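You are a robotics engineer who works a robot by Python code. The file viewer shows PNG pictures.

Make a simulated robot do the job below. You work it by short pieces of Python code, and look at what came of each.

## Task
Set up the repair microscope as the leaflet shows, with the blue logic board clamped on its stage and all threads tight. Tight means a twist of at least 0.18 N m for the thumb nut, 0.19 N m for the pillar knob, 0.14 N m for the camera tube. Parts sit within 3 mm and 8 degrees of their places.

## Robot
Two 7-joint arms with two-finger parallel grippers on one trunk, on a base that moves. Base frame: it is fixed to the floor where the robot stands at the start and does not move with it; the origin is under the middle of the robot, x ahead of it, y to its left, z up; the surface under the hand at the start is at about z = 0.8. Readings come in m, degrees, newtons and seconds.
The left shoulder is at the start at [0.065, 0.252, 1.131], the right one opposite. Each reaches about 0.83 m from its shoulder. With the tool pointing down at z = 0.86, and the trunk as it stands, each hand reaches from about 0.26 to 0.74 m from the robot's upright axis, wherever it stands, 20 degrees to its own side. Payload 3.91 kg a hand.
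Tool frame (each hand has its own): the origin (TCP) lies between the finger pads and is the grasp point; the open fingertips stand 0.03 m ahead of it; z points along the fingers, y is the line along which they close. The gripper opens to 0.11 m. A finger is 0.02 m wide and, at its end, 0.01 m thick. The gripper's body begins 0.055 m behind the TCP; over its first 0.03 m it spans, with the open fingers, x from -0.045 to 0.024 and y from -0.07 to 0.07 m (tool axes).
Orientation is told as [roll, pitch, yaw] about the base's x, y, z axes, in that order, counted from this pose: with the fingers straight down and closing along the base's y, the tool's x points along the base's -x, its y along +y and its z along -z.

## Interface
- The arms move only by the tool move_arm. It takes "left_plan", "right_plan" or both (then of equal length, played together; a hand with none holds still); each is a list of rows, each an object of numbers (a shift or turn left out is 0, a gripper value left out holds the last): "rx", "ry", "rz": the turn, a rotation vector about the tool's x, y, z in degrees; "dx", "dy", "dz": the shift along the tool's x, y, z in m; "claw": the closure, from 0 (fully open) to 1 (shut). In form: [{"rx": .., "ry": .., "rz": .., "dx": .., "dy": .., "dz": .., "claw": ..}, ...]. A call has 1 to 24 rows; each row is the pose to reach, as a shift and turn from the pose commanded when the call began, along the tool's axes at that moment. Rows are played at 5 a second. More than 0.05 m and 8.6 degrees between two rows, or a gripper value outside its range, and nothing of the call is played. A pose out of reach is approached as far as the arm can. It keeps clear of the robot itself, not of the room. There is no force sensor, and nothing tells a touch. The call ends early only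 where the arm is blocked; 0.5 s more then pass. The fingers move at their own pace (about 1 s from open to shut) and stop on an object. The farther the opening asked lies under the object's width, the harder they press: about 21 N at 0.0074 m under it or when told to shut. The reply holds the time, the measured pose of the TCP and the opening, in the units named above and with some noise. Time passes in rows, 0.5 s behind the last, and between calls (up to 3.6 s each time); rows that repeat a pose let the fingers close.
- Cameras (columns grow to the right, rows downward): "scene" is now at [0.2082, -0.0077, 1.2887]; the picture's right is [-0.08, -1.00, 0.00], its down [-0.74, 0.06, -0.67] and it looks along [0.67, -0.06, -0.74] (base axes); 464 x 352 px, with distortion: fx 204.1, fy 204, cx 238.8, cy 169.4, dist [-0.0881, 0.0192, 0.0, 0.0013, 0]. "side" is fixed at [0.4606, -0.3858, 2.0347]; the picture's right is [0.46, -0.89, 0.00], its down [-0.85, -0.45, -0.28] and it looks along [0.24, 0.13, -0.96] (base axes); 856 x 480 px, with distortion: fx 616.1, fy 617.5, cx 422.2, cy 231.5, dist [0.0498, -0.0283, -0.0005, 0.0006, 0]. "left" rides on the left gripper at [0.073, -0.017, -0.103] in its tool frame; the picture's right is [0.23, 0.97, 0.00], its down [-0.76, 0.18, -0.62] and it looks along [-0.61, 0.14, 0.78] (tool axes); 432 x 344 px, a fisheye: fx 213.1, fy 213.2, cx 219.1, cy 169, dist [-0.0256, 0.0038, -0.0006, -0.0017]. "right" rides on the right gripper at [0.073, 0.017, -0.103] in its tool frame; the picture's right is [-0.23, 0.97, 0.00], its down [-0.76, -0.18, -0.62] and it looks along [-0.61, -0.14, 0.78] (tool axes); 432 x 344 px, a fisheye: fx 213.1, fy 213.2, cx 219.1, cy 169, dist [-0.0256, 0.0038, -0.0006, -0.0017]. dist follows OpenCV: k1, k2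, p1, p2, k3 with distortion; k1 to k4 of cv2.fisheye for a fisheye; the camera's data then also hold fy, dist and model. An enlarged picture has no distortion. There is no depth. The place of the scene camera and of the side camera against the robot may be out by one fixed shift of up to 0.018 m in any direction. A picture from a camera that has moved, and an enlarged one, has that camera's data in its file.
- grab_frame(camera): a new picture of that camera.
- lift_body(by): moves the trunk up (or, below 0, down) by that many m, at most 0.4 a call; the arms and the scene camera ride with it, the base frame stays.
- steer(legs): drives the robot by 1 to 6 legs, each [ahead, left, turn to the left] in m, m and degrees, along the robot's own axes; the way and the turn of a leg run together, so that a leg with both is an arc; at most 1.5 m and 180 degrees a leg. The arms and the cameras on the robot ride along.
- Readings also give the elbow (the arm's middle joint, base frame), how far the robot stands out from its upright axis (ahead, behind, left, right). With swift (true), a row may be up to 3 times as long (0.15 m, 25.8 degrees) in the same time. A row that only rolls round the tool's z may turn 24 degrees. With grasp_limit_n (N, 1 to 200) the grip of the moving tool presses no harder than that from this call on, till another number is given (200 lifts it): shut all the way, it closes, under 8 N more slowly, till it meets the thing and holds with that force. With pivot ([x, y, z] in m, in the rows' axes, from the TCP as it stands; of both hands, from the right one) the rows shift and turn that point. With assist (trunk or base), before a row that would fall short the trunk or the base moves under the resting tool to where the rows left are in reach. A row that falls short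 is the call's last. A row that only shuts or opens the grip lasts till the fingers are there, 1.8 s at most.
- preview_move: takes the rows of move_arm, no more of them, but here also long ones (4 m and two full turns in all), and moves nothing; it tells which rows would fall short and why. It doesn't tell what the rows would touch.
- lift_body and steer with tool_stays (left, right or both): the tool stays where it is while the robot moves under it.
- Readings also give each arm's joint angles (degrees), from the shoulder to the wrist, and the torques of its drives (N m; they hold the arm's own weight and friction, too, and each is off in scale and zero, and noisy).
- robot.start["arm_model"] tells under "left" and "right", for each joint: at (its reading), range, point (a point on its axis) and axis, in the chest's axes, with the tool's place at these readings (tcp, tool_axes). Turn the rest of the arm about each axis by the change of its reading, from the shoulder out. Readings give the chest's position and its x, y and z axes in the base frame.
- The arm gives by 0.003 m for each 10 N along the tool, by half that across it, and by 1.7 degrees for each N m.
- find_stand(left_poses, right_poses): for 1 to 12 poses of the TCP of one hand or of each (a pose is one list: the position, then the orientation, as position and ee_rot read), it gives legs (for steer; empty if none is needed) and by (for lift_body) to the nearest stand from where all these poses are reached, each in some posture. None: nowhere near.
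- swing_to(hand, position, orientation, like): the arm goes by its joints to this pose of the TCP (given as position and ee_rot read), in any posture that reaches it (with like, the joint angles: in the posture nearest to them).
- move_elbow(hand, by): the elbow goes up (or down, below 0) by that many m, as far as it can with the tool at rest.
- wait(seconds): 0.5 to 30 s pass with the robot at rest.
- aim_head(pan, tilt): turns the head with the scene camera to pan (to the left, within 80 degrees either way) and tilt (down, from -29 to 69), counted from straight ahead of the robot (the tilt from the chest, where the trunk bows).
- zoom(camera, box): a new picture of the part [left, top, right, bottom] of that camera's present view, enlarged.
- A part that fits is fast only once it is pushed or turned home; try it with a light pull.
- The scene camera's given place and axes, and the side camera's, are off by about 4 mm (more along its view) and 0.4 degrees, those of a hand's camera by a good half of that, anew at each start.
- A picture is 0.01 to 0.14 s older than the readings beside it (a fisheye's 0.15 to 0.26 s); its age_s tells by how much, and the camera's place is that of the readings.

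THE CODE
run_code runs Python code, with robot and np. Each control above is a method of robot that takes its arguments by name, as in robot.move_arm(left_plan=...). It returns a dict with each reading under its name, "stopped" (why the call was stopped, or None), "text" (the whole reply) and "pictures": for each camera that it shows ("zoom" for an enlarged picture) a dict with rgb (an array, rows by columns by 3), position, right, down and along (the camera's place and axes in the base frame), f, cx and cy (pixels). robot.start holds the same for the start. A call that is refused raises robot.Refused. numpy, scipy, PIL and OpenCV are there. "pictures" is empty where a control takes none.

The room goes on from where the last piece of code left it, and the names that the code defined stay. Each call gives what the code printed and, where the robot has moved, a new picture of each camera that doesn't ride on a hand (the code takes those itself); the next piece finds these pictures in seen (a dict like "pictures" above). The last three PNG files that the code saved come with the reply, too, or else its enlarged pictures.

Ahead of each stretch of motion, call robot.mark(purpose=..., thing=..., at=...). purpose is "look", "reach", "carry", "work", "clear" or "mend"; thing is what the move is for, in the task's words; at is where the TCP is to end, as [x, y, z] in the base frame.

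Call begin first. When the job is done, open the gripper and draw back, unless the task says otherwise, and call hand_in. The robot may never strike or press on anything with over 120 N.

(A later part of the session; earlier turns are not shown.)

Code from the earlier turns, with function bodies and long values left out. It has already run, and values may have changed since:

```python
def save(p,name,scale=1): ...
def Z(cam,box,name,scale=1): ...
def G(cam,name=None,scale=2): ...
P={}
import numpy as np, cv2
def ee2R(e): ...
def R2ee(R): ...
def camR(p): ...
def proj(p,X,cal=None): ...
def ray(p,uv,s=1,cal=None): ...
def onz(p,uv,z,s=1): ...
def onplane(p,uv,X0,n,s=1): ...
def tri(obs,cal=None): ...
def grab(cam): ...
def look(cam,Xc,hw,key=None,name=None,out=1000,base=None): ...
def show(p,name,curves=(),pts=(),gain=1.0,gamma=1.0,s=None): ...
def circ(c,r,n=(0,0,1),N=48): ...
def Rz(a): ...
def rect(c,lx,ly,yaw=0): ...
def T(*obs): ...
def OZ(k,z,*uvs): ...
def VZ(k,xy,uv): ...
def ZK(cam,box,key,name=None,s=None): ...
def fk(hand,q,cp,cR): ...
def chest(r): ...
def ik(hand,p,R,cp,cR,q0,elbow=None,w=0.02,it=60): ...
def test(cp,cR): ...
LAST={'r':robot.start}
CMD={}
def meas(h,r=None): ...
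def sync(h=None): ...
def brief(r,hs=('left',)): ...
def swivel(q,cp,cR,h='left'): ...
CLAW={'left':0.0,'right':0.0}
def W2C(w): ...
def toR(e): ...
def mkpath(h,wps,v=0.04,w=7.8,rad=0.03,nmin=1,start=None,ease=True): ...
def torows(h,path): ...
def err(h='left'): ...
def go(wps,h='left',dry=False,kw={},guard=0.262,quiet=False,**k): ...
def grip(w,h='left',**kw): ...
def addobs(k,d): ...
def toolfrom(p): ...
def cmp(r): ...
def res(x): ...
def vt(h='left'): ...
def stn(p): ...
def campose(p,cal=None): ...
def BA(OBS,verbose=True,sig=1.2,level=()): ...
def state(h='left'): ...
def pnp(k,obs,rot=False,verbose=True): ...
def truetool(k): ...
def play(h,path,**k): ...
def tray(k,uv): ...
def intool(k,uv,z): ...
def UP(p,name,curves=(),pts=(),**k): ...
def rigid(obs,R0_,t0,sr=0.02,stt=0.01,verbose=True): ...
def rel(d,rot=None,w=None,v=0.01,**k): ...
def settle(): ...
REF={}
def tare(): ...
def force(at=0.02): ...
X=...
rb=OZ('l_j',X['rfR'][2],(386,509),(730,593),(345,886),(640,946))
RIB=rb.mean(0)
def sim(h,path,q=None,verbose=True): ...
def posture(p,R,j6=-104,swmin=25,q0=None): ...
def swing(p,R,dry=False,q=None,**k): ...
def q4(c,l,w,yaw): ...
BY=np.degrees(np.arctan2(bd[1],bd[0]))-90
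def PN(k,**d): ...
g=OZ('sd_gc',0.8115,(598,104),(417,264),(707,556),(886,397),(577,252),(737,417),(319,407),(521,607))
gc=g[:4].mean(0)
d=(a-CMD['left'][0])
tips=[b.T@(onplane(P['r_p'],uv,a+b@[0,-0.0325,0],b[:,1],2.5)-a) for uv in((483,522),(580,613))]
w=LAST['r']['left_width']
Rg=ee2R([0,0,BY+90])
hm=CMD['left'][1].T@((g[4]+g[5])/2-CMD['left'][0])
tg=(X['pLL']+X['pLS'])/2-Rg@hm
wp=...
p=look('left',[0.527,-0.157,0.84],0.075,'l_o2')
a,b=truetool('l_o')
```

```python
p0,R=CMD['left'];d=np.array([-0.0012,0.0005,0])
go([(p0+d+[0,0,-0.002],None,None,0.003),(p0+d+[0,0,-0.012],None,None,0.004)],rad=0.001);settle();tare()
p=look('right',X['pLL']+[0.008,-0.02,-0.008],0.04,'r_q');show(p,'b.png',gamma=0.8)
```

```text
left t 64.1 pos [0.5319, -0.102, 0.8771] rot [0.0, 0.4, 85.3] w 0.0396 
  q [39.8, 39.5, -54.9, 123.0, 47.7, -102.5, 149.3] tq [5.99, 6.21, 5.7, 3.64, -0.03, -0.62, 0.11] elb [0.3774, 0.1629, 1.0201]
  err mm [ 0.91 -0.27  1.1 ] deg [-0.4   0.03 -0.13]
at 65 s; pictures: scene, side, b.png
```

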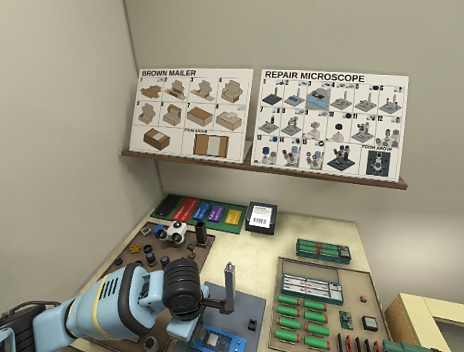

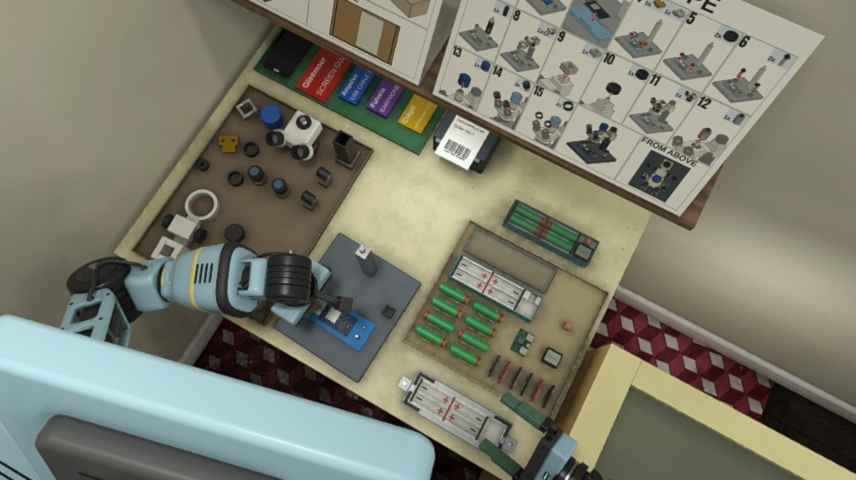

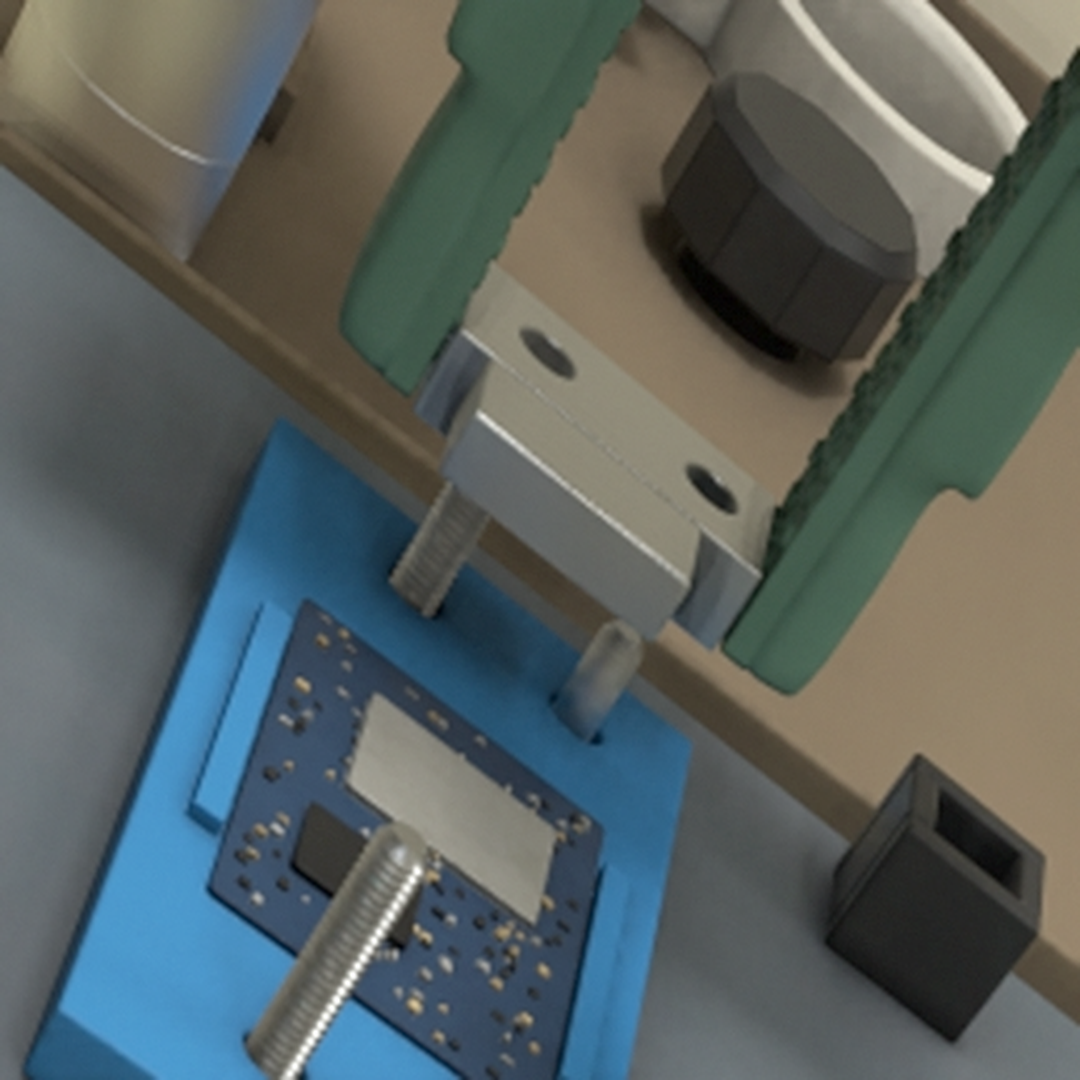

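```python
REF['tq']=np.array([7.71, 3.71, 6.14, 4.65, 0.25, 0.34, 0.06]);force();state()
p=look('left',[0.527,-0.157,0.84],0.075,'l_o3');show(p,'a.png',gamma=0.8)
PN('l_o2',pRL=(711,121),pRS=(525,98),sC3=(843,66),BFL=(380,730),BNL=(556,770),BFR=(448,299),BNR=(680,374))
a,b=truetool('l_o2');print(a,(OZ('l_o2',0.8662,(486,934),(373,912))-[X['pLL'],X['pLS']])*1000)
```

```text
hand pushes with F [-1.5  4.5 -1.8] M [ 0.09 -0.03  0.02] dtq [-1.23  2.16 -0.55 -1.13 -0.22 -1.06  0.02]
cam-cmd [ 1.7 -0.4 -0.6] [-0.38 -0.05 -0.08] read-cmd [ 0.8 -0.3  1. ]
pnp l_o2 [0.72 0.43 0.88] [-0.02 -0.01  0.06] res [ 0.1  1.8  0.9  2.3 -1.3 -3.  -0.5  1.   1.4  1.  -0.5 -1.3  0.2 -1.8]
[ 0.5325 -0.1032  0.8876] [[ 0.8608 -0.5691 14.4491]
 [ 0.8129 -0.4262 29.0249]]
at 65 s; pictures: a.png
```

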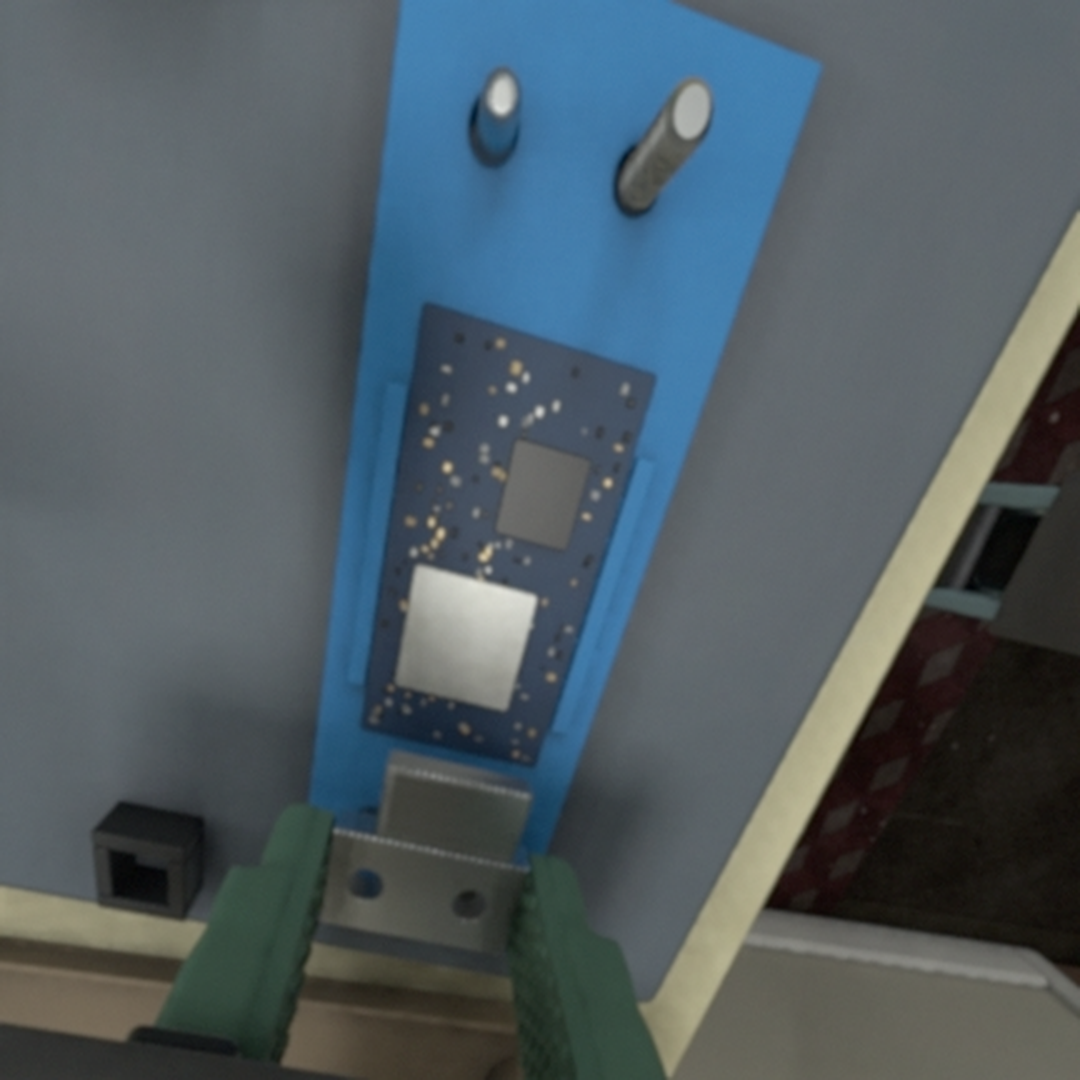

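```python
PN('l_o3',pRL=(691,110),pRS=(502,93),sC3=(822,65),BFL=(362,727),BNL=(535,766),BFR=(427,302),BNR=(656,376))
a,b=truetool('l_o3');hz=a[2]-0.0215;print(a,(OZ('l_o3',hz,(469,904),(365,884))-[X['pLL'],X['pLS']])*1000,intool('l_o3',(469,904),0.0215))
p0,R=CMD['left'];d=np.array([0.0002,-0.001,0])
go([(p0+d+[0,0,-0.003],None,None,0.003),(p0+d+[0,0,-0.0195],None,None,0.004)],rad=0.001);settle();force()
p=look('right',X['pLL']+[0.008,-0.02,-0.018],0.035,'r_q');show(p,'b.png',gamma=0.8)
```

```text
pnp l_o3 [-1.47  0.35  0.99] [-0.03 -0.    0.05] res [ 0.8  2.3  1.   2.6 -1.6 -3.5 -0.3  1.   0.5  0.7 -1.3 -2.   0.9 -1.5]
[ 0.5311 -0.1019  0.8764] [[-0.4526  0.7012  3.1009]
 [-0.4509  0.9207 17.6768]] [-0.0006  0.0098  0.0215]
left t 66.2 pos [0.5329, -0.102, 0.8588] rot [-0.1, 0.0, 85.4] w 0.0396 
  q [38.5, 39.1, -56.1, 120.9, 45.3, -100.3, 148.4] tq [5.61, 2.57, 4.83, 4.57, 0.7, 0.13, 0.06] elb [0.3715, 0.1632, 1.0135]
  err mm [1.71 0.73 2.3 ] deg [-0.01 -0.1  -0.03]
  hand pushes with F [-3.5 -1.  -1. ] M [ 0.21 -0.11  0.05] dtq [-1.94 -0.74 -1.3   0.31  0.52 -0.31  0.05]
at 67 s; pictures: scene, side, b.png
```

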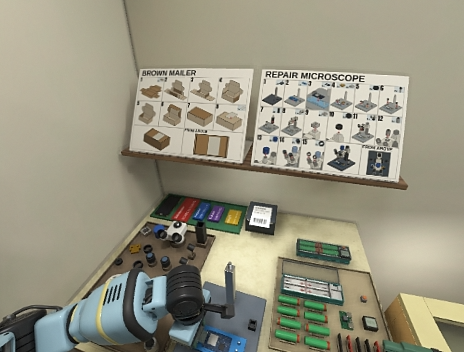

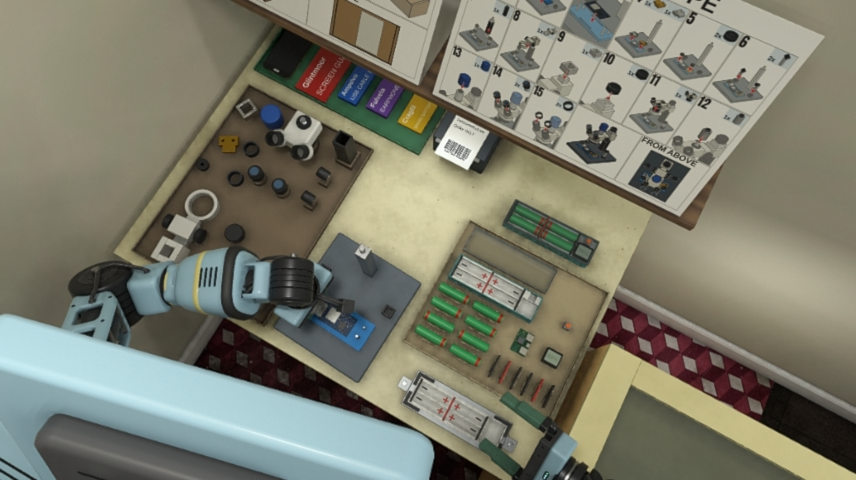

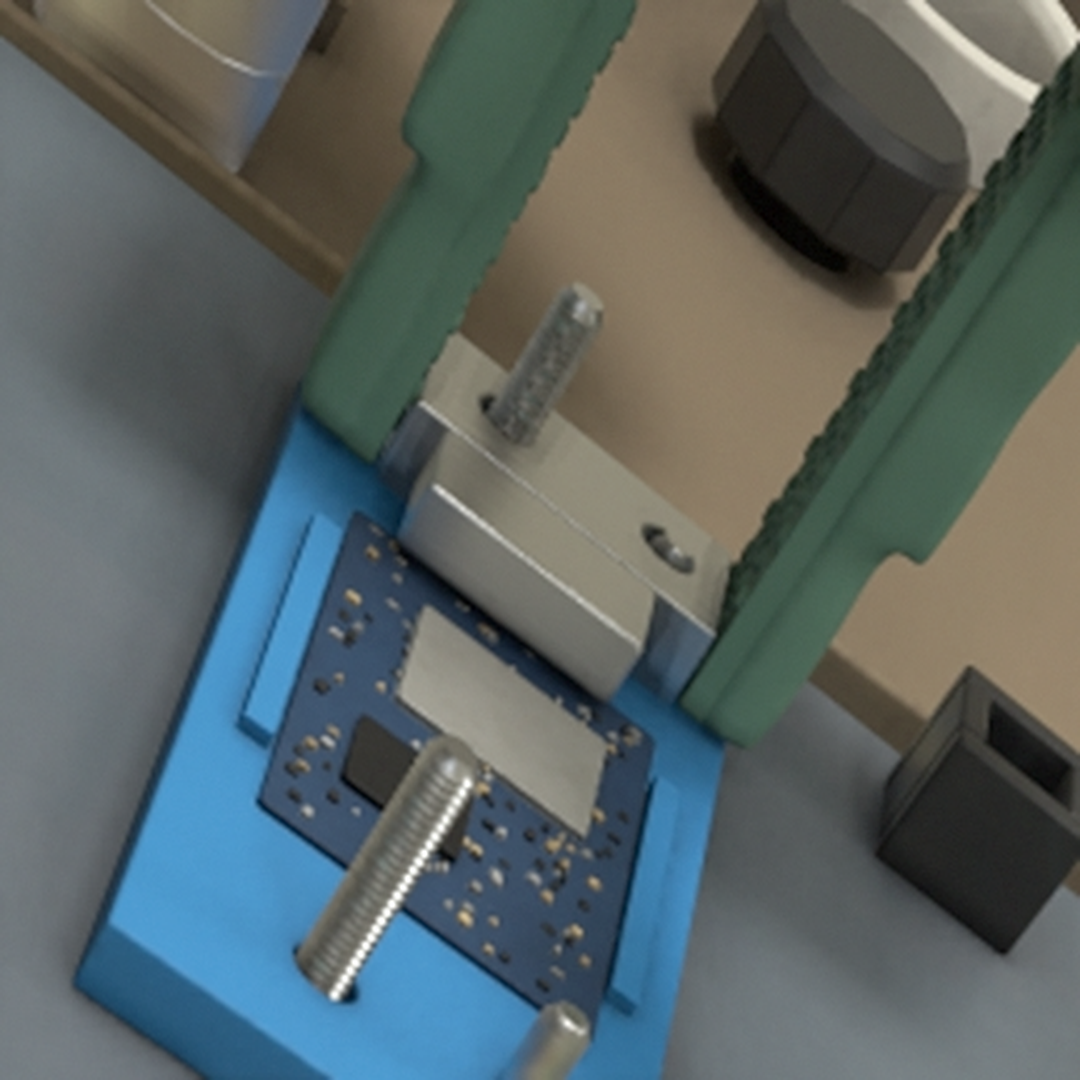

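```python
robot.mark(purpose='work',thing='grey clamp',at=[0.532,-0.102,0.857])
rel([0.6,0,-2.5],v=0.003);settle();force()
p=look('right',X['pLL']+[0.008,-0.02,-0.018],0.035,'r_q');show(p,'b.png',gamma=0.8)
y=OZ('sd_yc',0.8115,(858,215),(460,215),(443,414),(840,412),(528,313),(750,312),(513,553),(787,553))
yc=y[:4].mean(0);yy=np.degrees(np.arctan2(*(y[1]+y[2]-y[0]-y[3])[1::-1]))-90;print(yc,yy);print(((y-yc)@Rz(yy)*1000).round(1))
for z in(0.806,0.812): print('rim',OZ('sd_yc',z,(489,0),(0,675)),OZ('sd_yc',0.801,(549,0),(62,697)))
print('cup',OZ('sd_yc',0.8155,(1118,475),(957,480),(1280,470)))
q,e,el=posture([yc[0],yc[1],0.833],ee2R([0,0,yy]));print(q,e,el)
q,e,el=posture([yc[0],yc[1],0.89],ee2R([0,0,yy]));print(q,e,el)
```

```text
left t 67.2 pos [0.5329, -0.1021, 0.8584] rot [-0.1, 0.0, 85.2] w 0.0396 
  q [38.5, 39.0, -56.1, 120.6, 45.4, -100.3, 148.2] tq [4.8, 2.89, 3.92, 3.44, 0.43, 0.38, 0.14] elb [0.3715, 0.1632, 1.0135]
  err mm [1.11 0.63 4.4 ] deg [-0.01 -0.1  -0.23]
  hand pushes with F [-0.7 -1.6 -8.5] M [ 0.08 -0.06  0.05] dtq [-2.76 -0.27 -2.18 -1.47  0.17  0.18  0.05]
[0.7494 0.2415 0.8115] 27.802891494165337
[[ 10.6 -19.8   0. ]
 [ 10.7  19.8   0. ]
 [-10.7  19.6   0. ]
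 [-10.6 -19.7   0. ]
 [  0.1  12.1   0. ]
 [  0.2  -9.9   0. ]
 [-25.6  11.4   0. ]
 [-25.7 -15.6   0. ]]
rim [[0.7721 0.2771 0.806 ]
 [0.6881 0.2803 0.806 ]] [[0.7762 0.2745 0.801 ]
 [0.69   0.2763 0.801 ]]
rim [[0.7705 0.2739 0.812 ]
 [0.687  0.2771 0.812 ]] [[0.7762 0.2745 0.801 ]
 [0.69   0.2763 0.801 ]]
cup [[0.7552 0.1894 0.8155]
 [0.7474 0.2031 0.8155]
 [0.7631 0.1755 0.8155]]
[ 58.3721  28.5931  -5.7452  35.0901  23.2411 -85.6793   7.7828] 4.041272810440265e-16 [0.4675 0.1263 1.0736]
[ 57.0285  30.7005  -4.3983  47.3871  24.0969 -96.4909  10.3834] 4.996003610813204e-16 [0.4588 0.1376 1.0725]
at 68 s; pictures: scene, side, b.png
```

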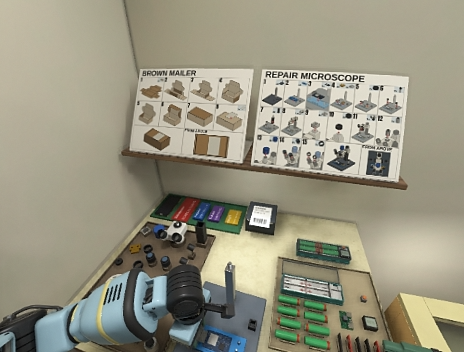

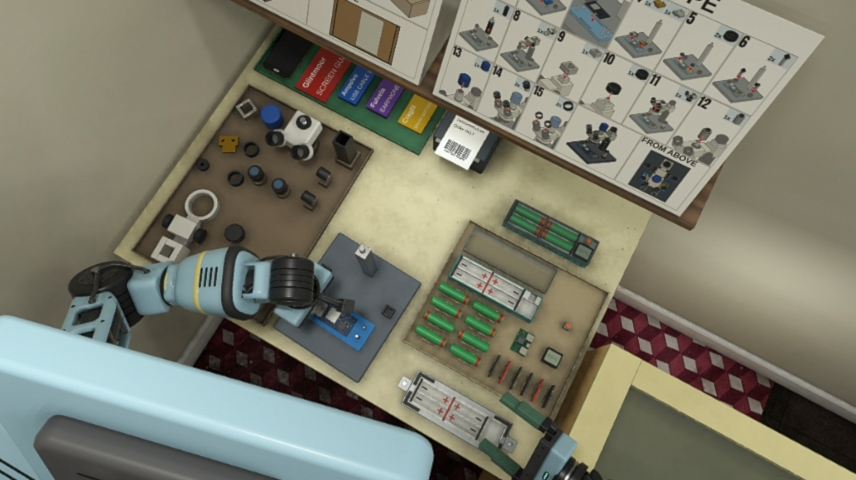

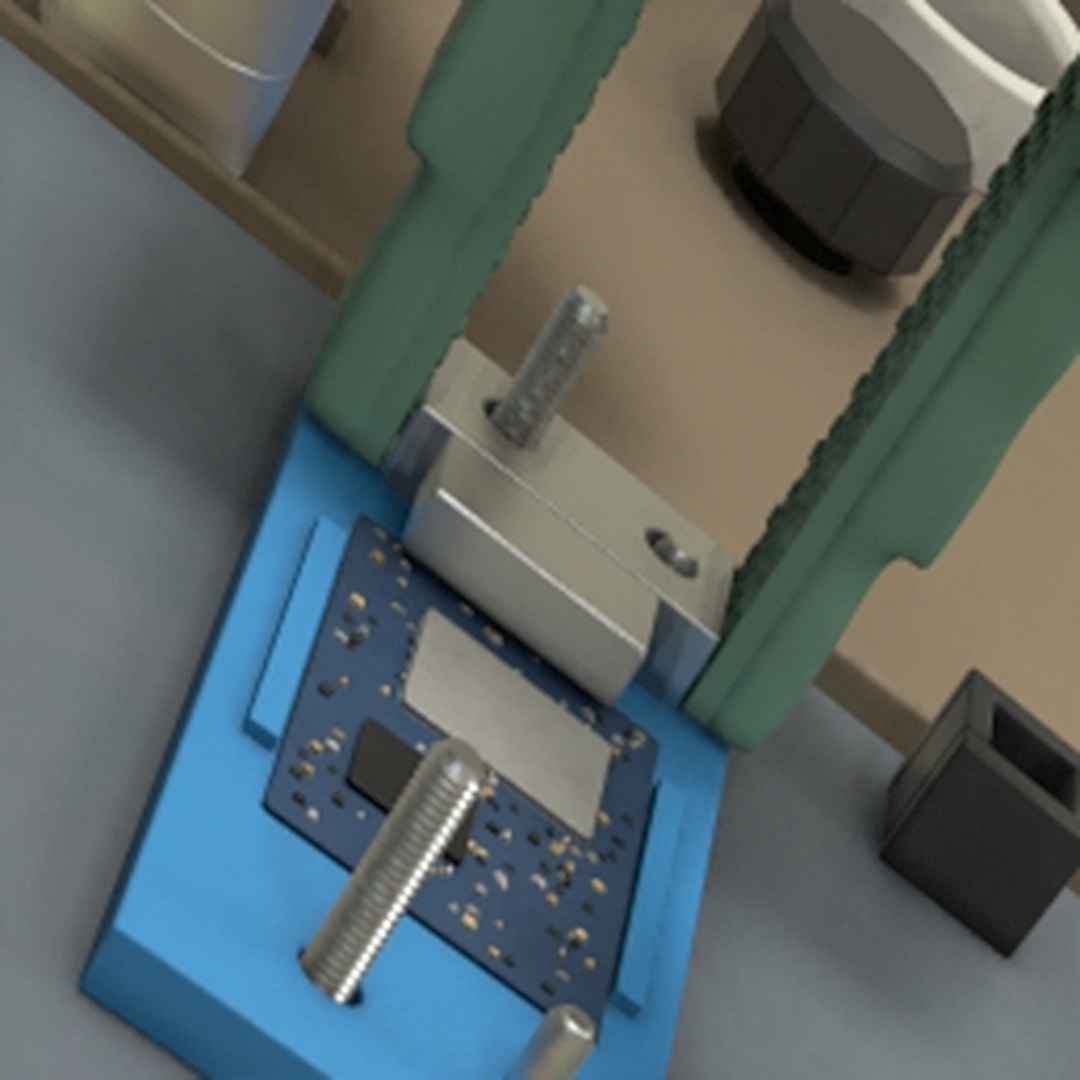

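```python
def release(w,up=0.002):
    p0,R=CMD['left'];p1=p0+[0,0,up];return [(p1,R,W2C(w))]*2,(p1,R)
yg=yc+Rz(yy)@[-0.0075,-0.001,0];yg[2]=0;Ry=ee2R([0,0,yy+90])
pre,st=release(0.047,0.002);CL=CLAW['left']
wp=[(st[0]*[1,1,0]+[0,0,0.90],None,0.047,0.025),([0.58,0.02,0.915],[0,0,95]),(yg+[-0.015,-0.02,0.905],Ry),(yg+[0,0,0.88],None,None,0.02),(yg+[0,0,0.853],None,None,0.02)]
path=pre+mkpath('left',wp,start=st);q,e,ey=sim('left',path)
if ey[:,1].max()<0.26 and e<1e-3:
    robot.mark(purpose='clear',thing='grey clamp',at=[0.532,-0.102,0.90]);play('left',path[:4],quiet=True) if False else None
    robot.mark(purpose='reach',thing='brass clamp',at=list(yg+[0,0,0.835]))
    play('left',path);settle();state()
    p=look('left',yg+[0,0,0.815],0.04,'l_p');show(p,'a.png',[rect(yc,0.0212,0.0394,yy)],gamma=0.8)
    p=look('right',yg+[0,0,0.82],0.04,'r_r');show(p,'b.png',gamma=0.8)
```

```text
sim left rows 17 err 0.0000 elbow ymax 0.233 zmin 1.014 end [0.446 0.175 1.097] q [ 61.  41. -41.  45.  56. -83. 111.] j6 -105..-83 j7 111..150 j2min 39
left t 71.7 pos [0.7417, 0.2381, 0.8535] rot [-0.1, -0.1, 117.6] w 0.0467 
  q [60.2, 41.4, -39.8, 45.5, 55.1, -83.4, 110.7] tq [13.84, 8.28, 5.05, 3.75, 0.29, 0.2, 0.13] elb [0.447, 0.1752, 1.0987]
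  err mm [-1.51  0.96  0.5 ] deg [ 0.14 -0.04 -0.2 ]
cam-cmd [-1.3  1.2  1.4] [ 0.29 -0.01  0.  ] read-cmd [-1.4  1.   0.8]
at 72 s; pictures: scene, side, a.png, b.png
```

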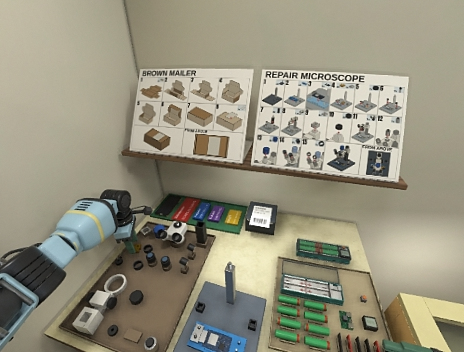

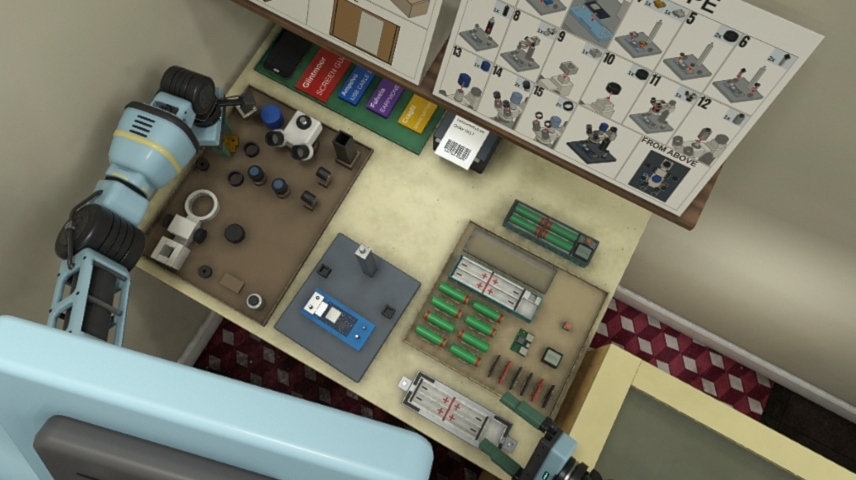

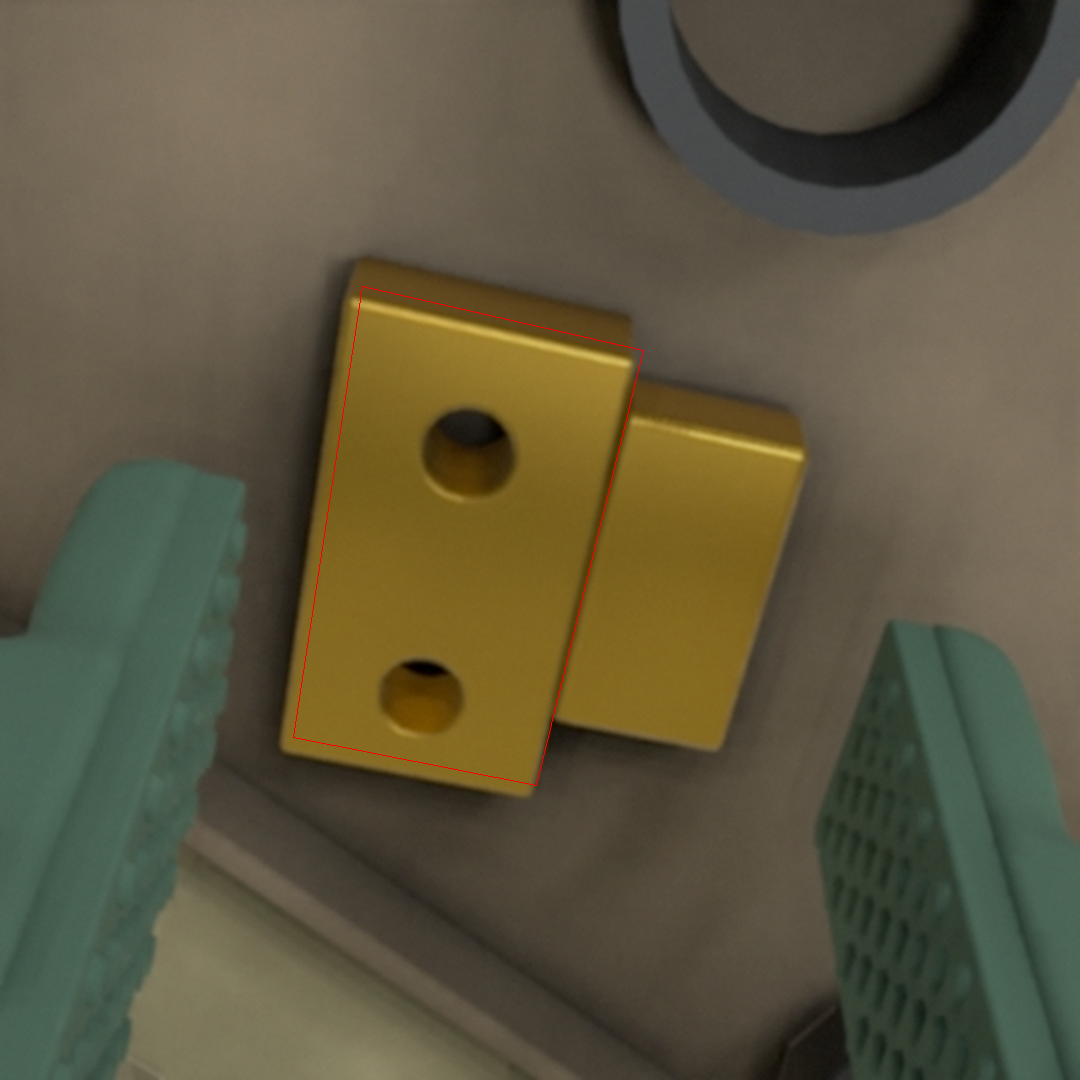

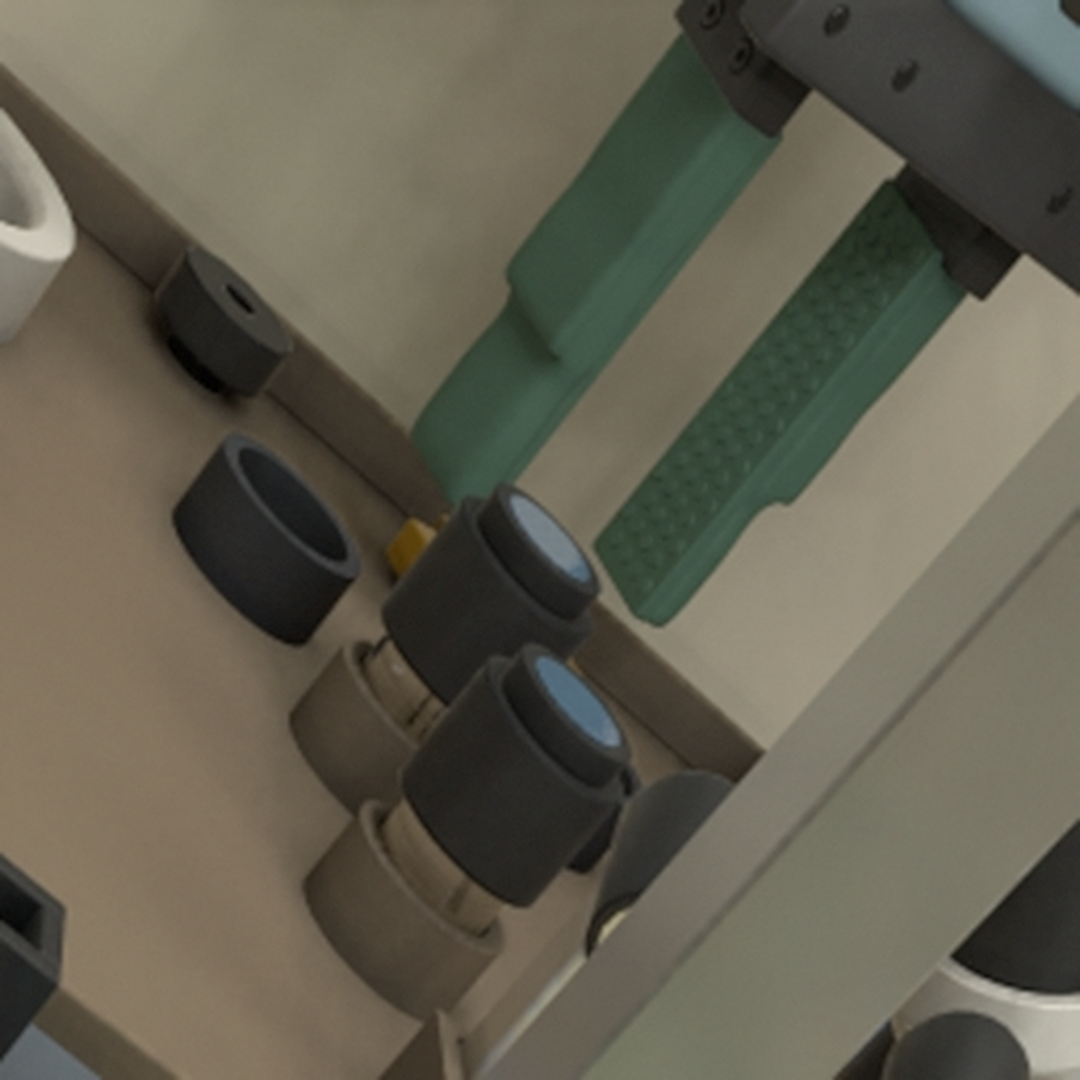

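```python
pnp('l_p',[(y[4],(421,697)),(y[5],(469,453)),(y[0],(351,298)),(y[1],(280,751)),(y[2],(530,798)),(y[3],(633,362))])
a,b=truetool('l_p');d=(a-CMD['left'][0]);print(a,d*1000)
PN('r_r',eyeL=(552,538),eyeR=(579,701),nut2=(240,297))
print([VZ('r_r',a+b@[sx*0.0097,-0.0238,0],uv) for sx,uv in((-1,(595,547)),(1,(637,616)))],a[2]-0.0295)
CMD['left']=(CMD['left'][0]+d,CMD['left'][1])
go([(yg+[0,0,0.8352],None)],v=0.01,quiet=True);grip(0.0);settle()
p=look('left',yg+[0,0,0.812],0.04,'l_p2');show(p,'a.png',gamma=0.8)
```

```text
pnp l_p [-0.36 -0.67 -1.53] [-0.01  0.   -0.01] res [-1.   1.6 -1.4  0.6  0.3 -1.3  2.1 -0.1 -1.  -1.2  1.   0.5]
[0.7416 0.2377 0.8528] [-1.6487  0.5405 -0.1529]
pnp r_r [-0.43  0.64  0.92] [-0.08 -0.03  0.02] res [-0.6 -2.4  1.7  0.1 -1.3  2.5]
[(0.8231, 1.21), (0.8233, 0.67)] 0.8233470815768228
left t 74.2 pos [0.7454, 0.238, 0.8356] rot [-0.2, -0.1, 117.6] w 0.0363 
  q [60.7, 39.0, -40.0, 40.3, 54.3, -80.6, 108.5] tq [13.45, 7.9, 4.48, 3.52, 0.36, 0.22, 0.13] elb [0.4522, 0.1648, 1.0936]
  err mm [2.19 0.86 0.4 ] deg [ 0.18 -0.13 -0.2 ]
at 75 s; pictures: scene, side, a.png
```

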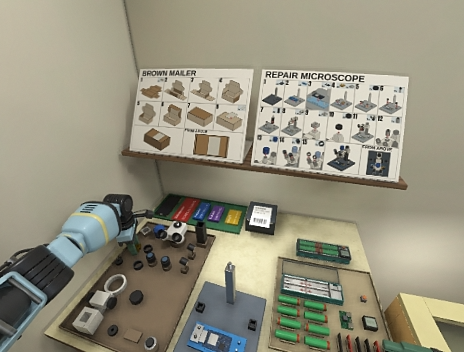

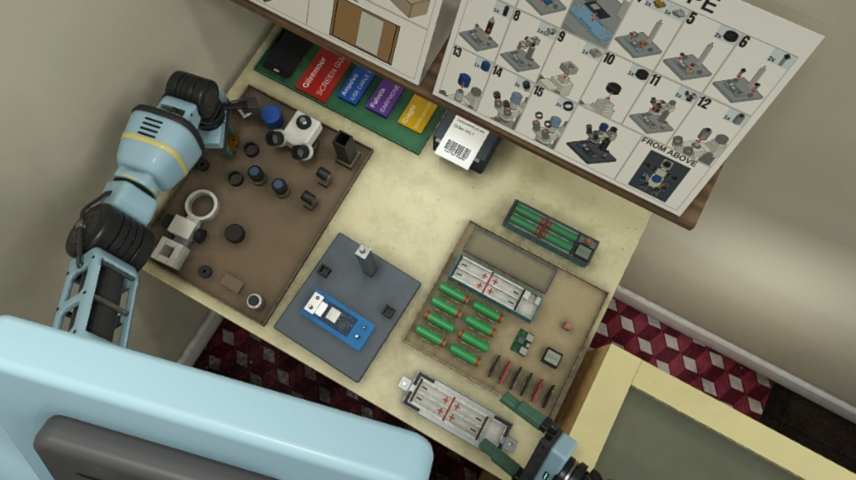

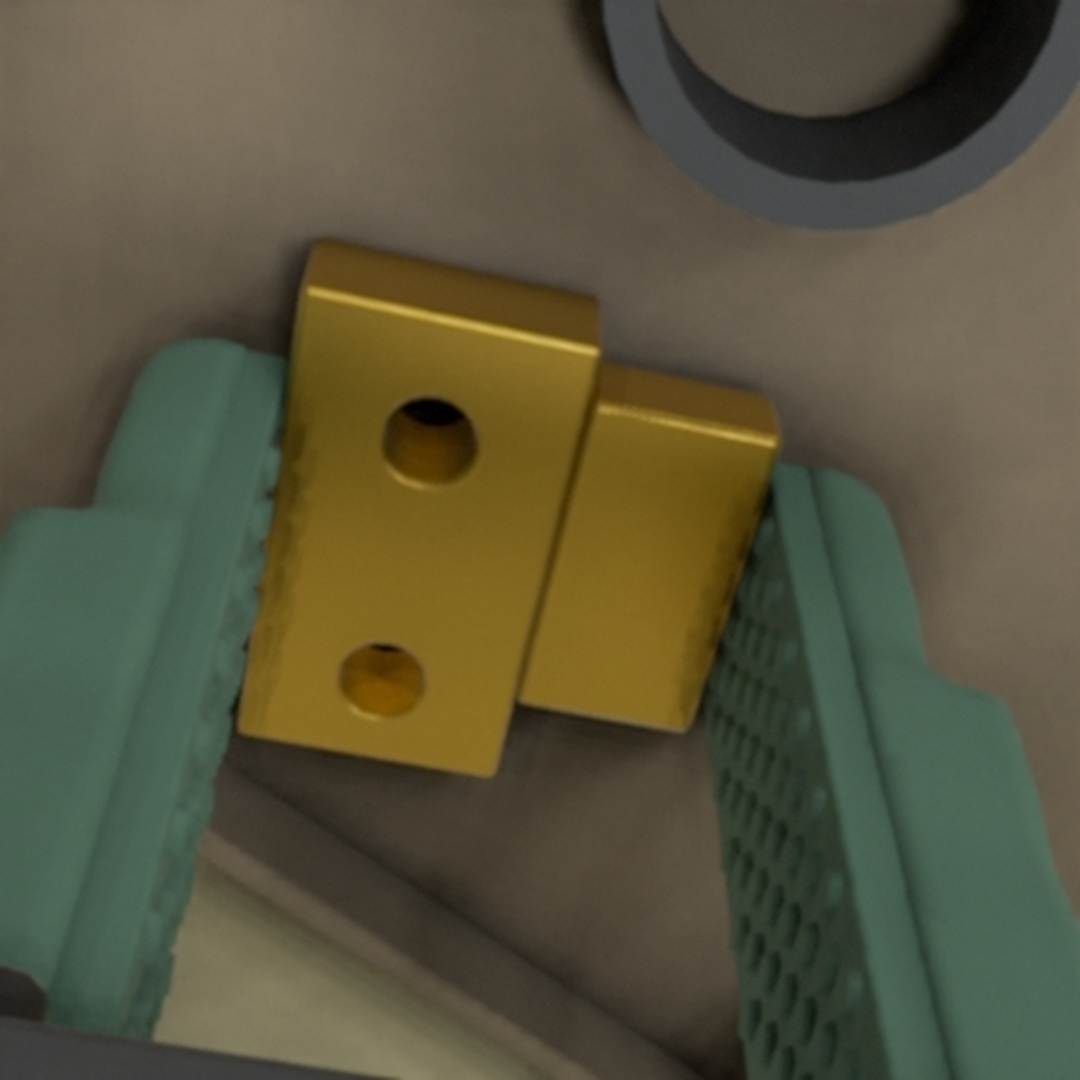

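```python
h1=intool('l_p2',(430,442),0.0237);h2=intool('l_p2',(382,681),0.0237);print(h1,h2,np.linalg.norm(h1-h2))
Rg=ee2R([0,0,BY]);tg=(X['pRL']+X['pRS'])/2-Rg@((h1+h2)/2);tg[2]=0
robot.mark(purpose='carry',thing='brass clamp',at=list(tg+[0,0,0.860]))
wp=[(yg+[0,0,0.90],None,None,0.025),([0.60,0.06,0.915],[0,0,70]),([0.53,-0.10,0.915],[0,0,20]),(tg+[0,0,0.908],Rg),(tg+[0,0,0.8905],None,None,0.012)]
sim('left',mkpath('left',wp));go(wp);settle();state();tare()
p=look('left',X['pRL']+[0.005,0.005,-0.005],0.045,'l_q');show(p,'a.png',gamma=0.8)
p=look('right',X['pRL']+[0.008,0,-0.003],0.04,'r_s');show(p,'b.png',gamma=0.8)
```

```text
[ 0.0084 -0.0075  0.0237] [-0.0136 -0.0074  0.0237] 0.021940873072395086
sim left rows 21 err 0.0000 elbow ymax 0.239 zmin 1.027 end [0.447 0.092 1.027] q [  53.   26.  -71.  119.   50. -104.   76.] j6 -106..-82 j7 76..115 j2min 26
left t 79.2 pos [0.5258, -0.2008, 0.8912] rot [-0.2, 0.1, -4.5] w 0.0363 
  q [59.1, 28.0, -77.4, 118.2, 54.3, -98.7, 78.8] tq [10.31, -0.91, 6.66, 3.89, 0.25, 0.18, 0.1] elb [0.4641, 0.1005, 1.0515]
  err mm [3.55 1.32 0.7 ] deg [-0.19  0.12  0.07]
cam-cmd [3.1 1.2 0.3] [-0.11  0.    0.03] read-cmd [3.8 1.3 1.2]
at 80 s; pictures: scene, side, a.png, b.png
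```

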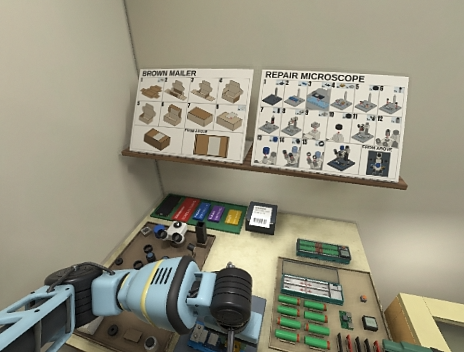

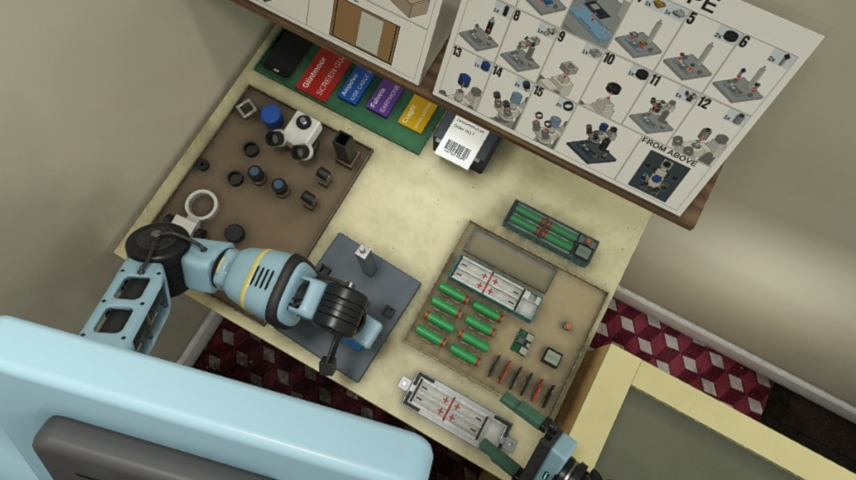

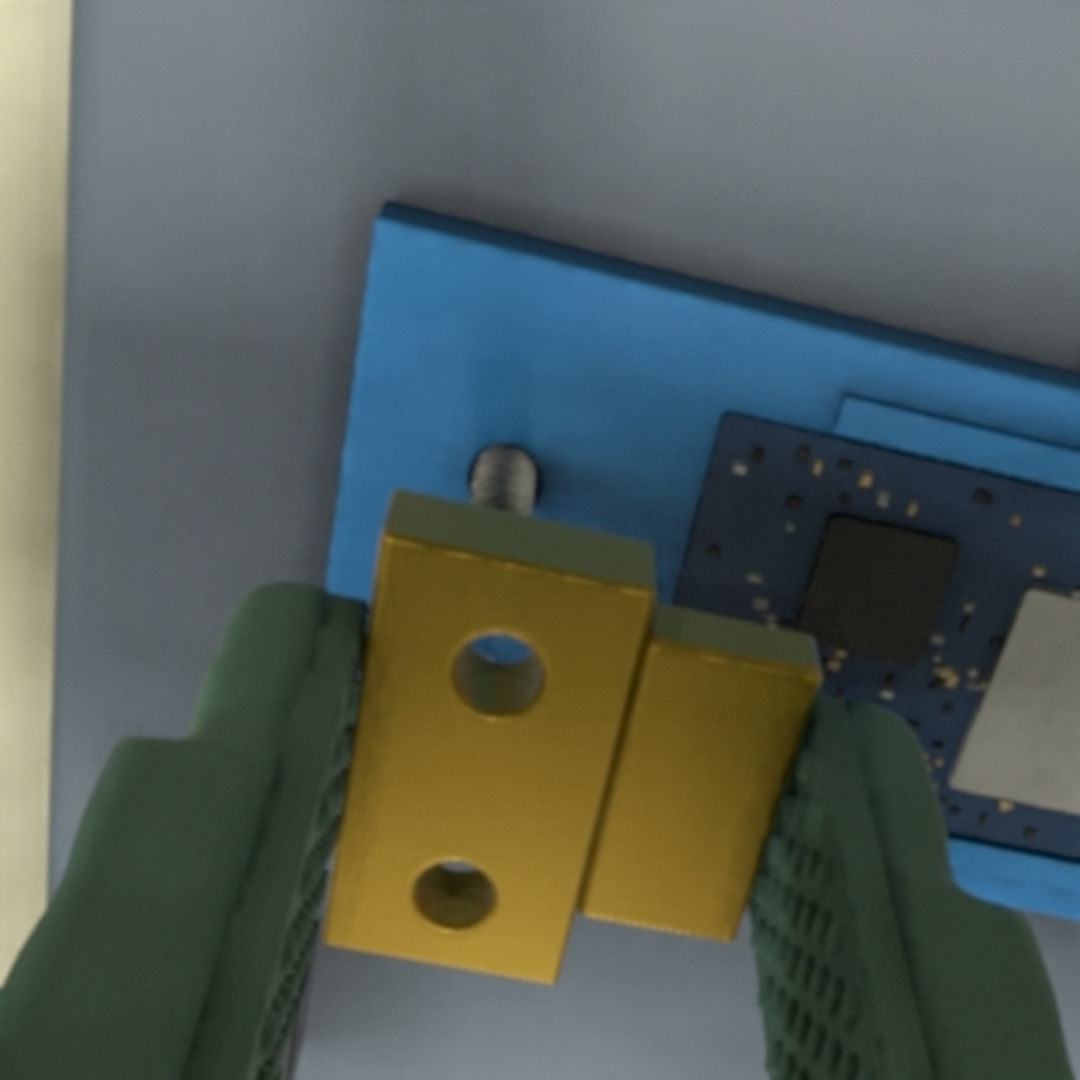

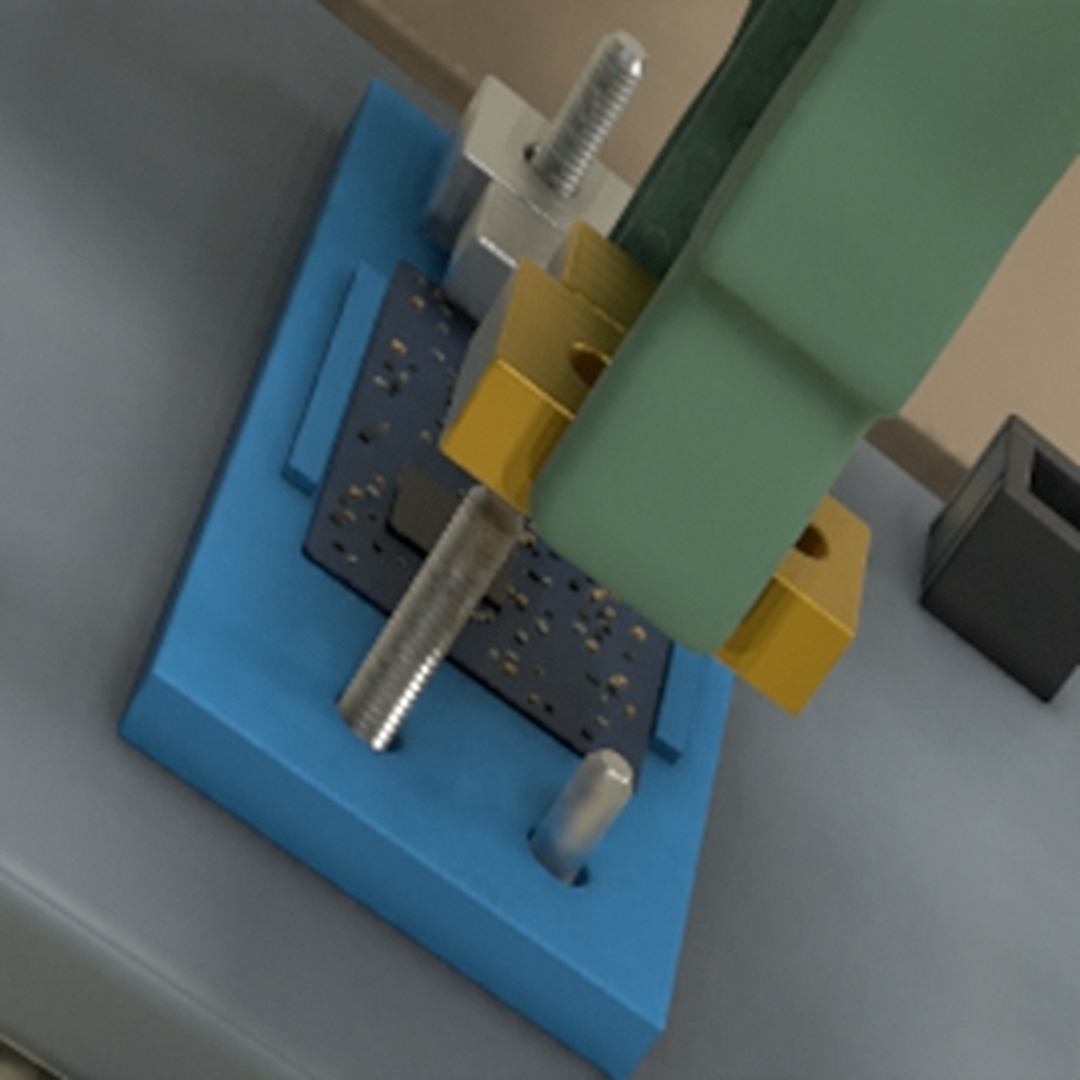

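```python
PN('l_q',sC3=(377,219),BNR=(725,411),rfR=(835,432))
PN('r_s',pLL=(626,44),pRS=(612,762),sC3=(155,672),sC4=(666,1029),BNR=(303,548),rfR=(309,485),rbR=(655,740))
L=np.array([[10.65,-19.7,0],[-10.65,-19.7,0],[10.65,19.7,0],[-10.65,19.7,0],[0.15,-9.9,0],[0.15,12.1,0]])/1000
ob=[('l_q',L[i],uv) for i,uv in enumerate(((386,535),(652,590),(326,943),(555,984),(499,674),(455,895)))]+[('r_s',L[i],uv) for i,uv in enumerate(((500,361),(525,261),(853,634),(868,524)))]
Rq,tq=rigid(ob,Rz(BY-90),np.r_[(X['pRL']+X['pRS'])[:2]/2,0.866])
print((Rq@L[4]+tq-X['pRL'])*1000,(Rq@L[5]+tq-X['pRS'])*1000)
a,b=truetool('l_q');print(a,(a-CMD['left'][0])*1000,(a+b@h1-X['pRL'])*1000)
```

```text
pnp l_q [-1.16  0.51 -0.89] [-0.01  0.01  0.04] res [-0.8  1.8  0.1  1.1  0.7 -3.1]
pnp r_s [-0.01 -0.29 -0.67] [ 0.08  0.02 -0.01] res [ 0.  -0.5  1.6  1.7 -1.7  1.1 -2.7  1.  -0.1 -1.2  4.4  0.7 -1.4 -3.1]
shift [ 1.18  1.82 -0.57] turn [-0.25 -0.21  0.55] res [-0.9  0.9  1.3  1.9  1.3  0.2  1.  -1.  -2.   2.  -0.8  0.8 -5.6 -0.2 -3.3 -2.5  2.2 -0.3  1.5  2.9]
[ 2.2645  1.5096 13.6289] [ 2.2737  1.6845 28.244 ]
[ 0.5241 -0.2004  0.8899] [ 1.8866  1.7364 -0.6198] [ 1.9219  1.6515 14.4303]
at 80 s; pictures: none, as the robot has not moved
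```

```python
rel([-2.1,-1.5,-2.2],rot=[0,0,-0.3],v=0.003);settle();tare()
p=look('left',X['pRL']+[0.005,0.005,-0.005],0.045,'l_q');show(p,'a.png',gamma=0.8)
p=look('right',X['pRL']+[0.008,0,-0.003],0.04,'r_s');show(p,'b.png',gamma=0.8)
```

```text
left t 80.6 pos [0.5225, -0.2028, 0.8885] rot [0.0, 0.1, -5.0] w 0.0363 
  q [58.9, 27.8, -77.8, 118.4, 54.0, -98.7, 78.7] tq [10.03, -0.82, 6.73, 3.69, 0.33, 0.21, 0.07] elb [0.4644, 0.0994, 1.0509]
  err mm [2.35 0.82 0.2 ] deg [ 0.01  0.1  -0.13]
at 81 s; pictures: scene, side, a.png, b.png
```

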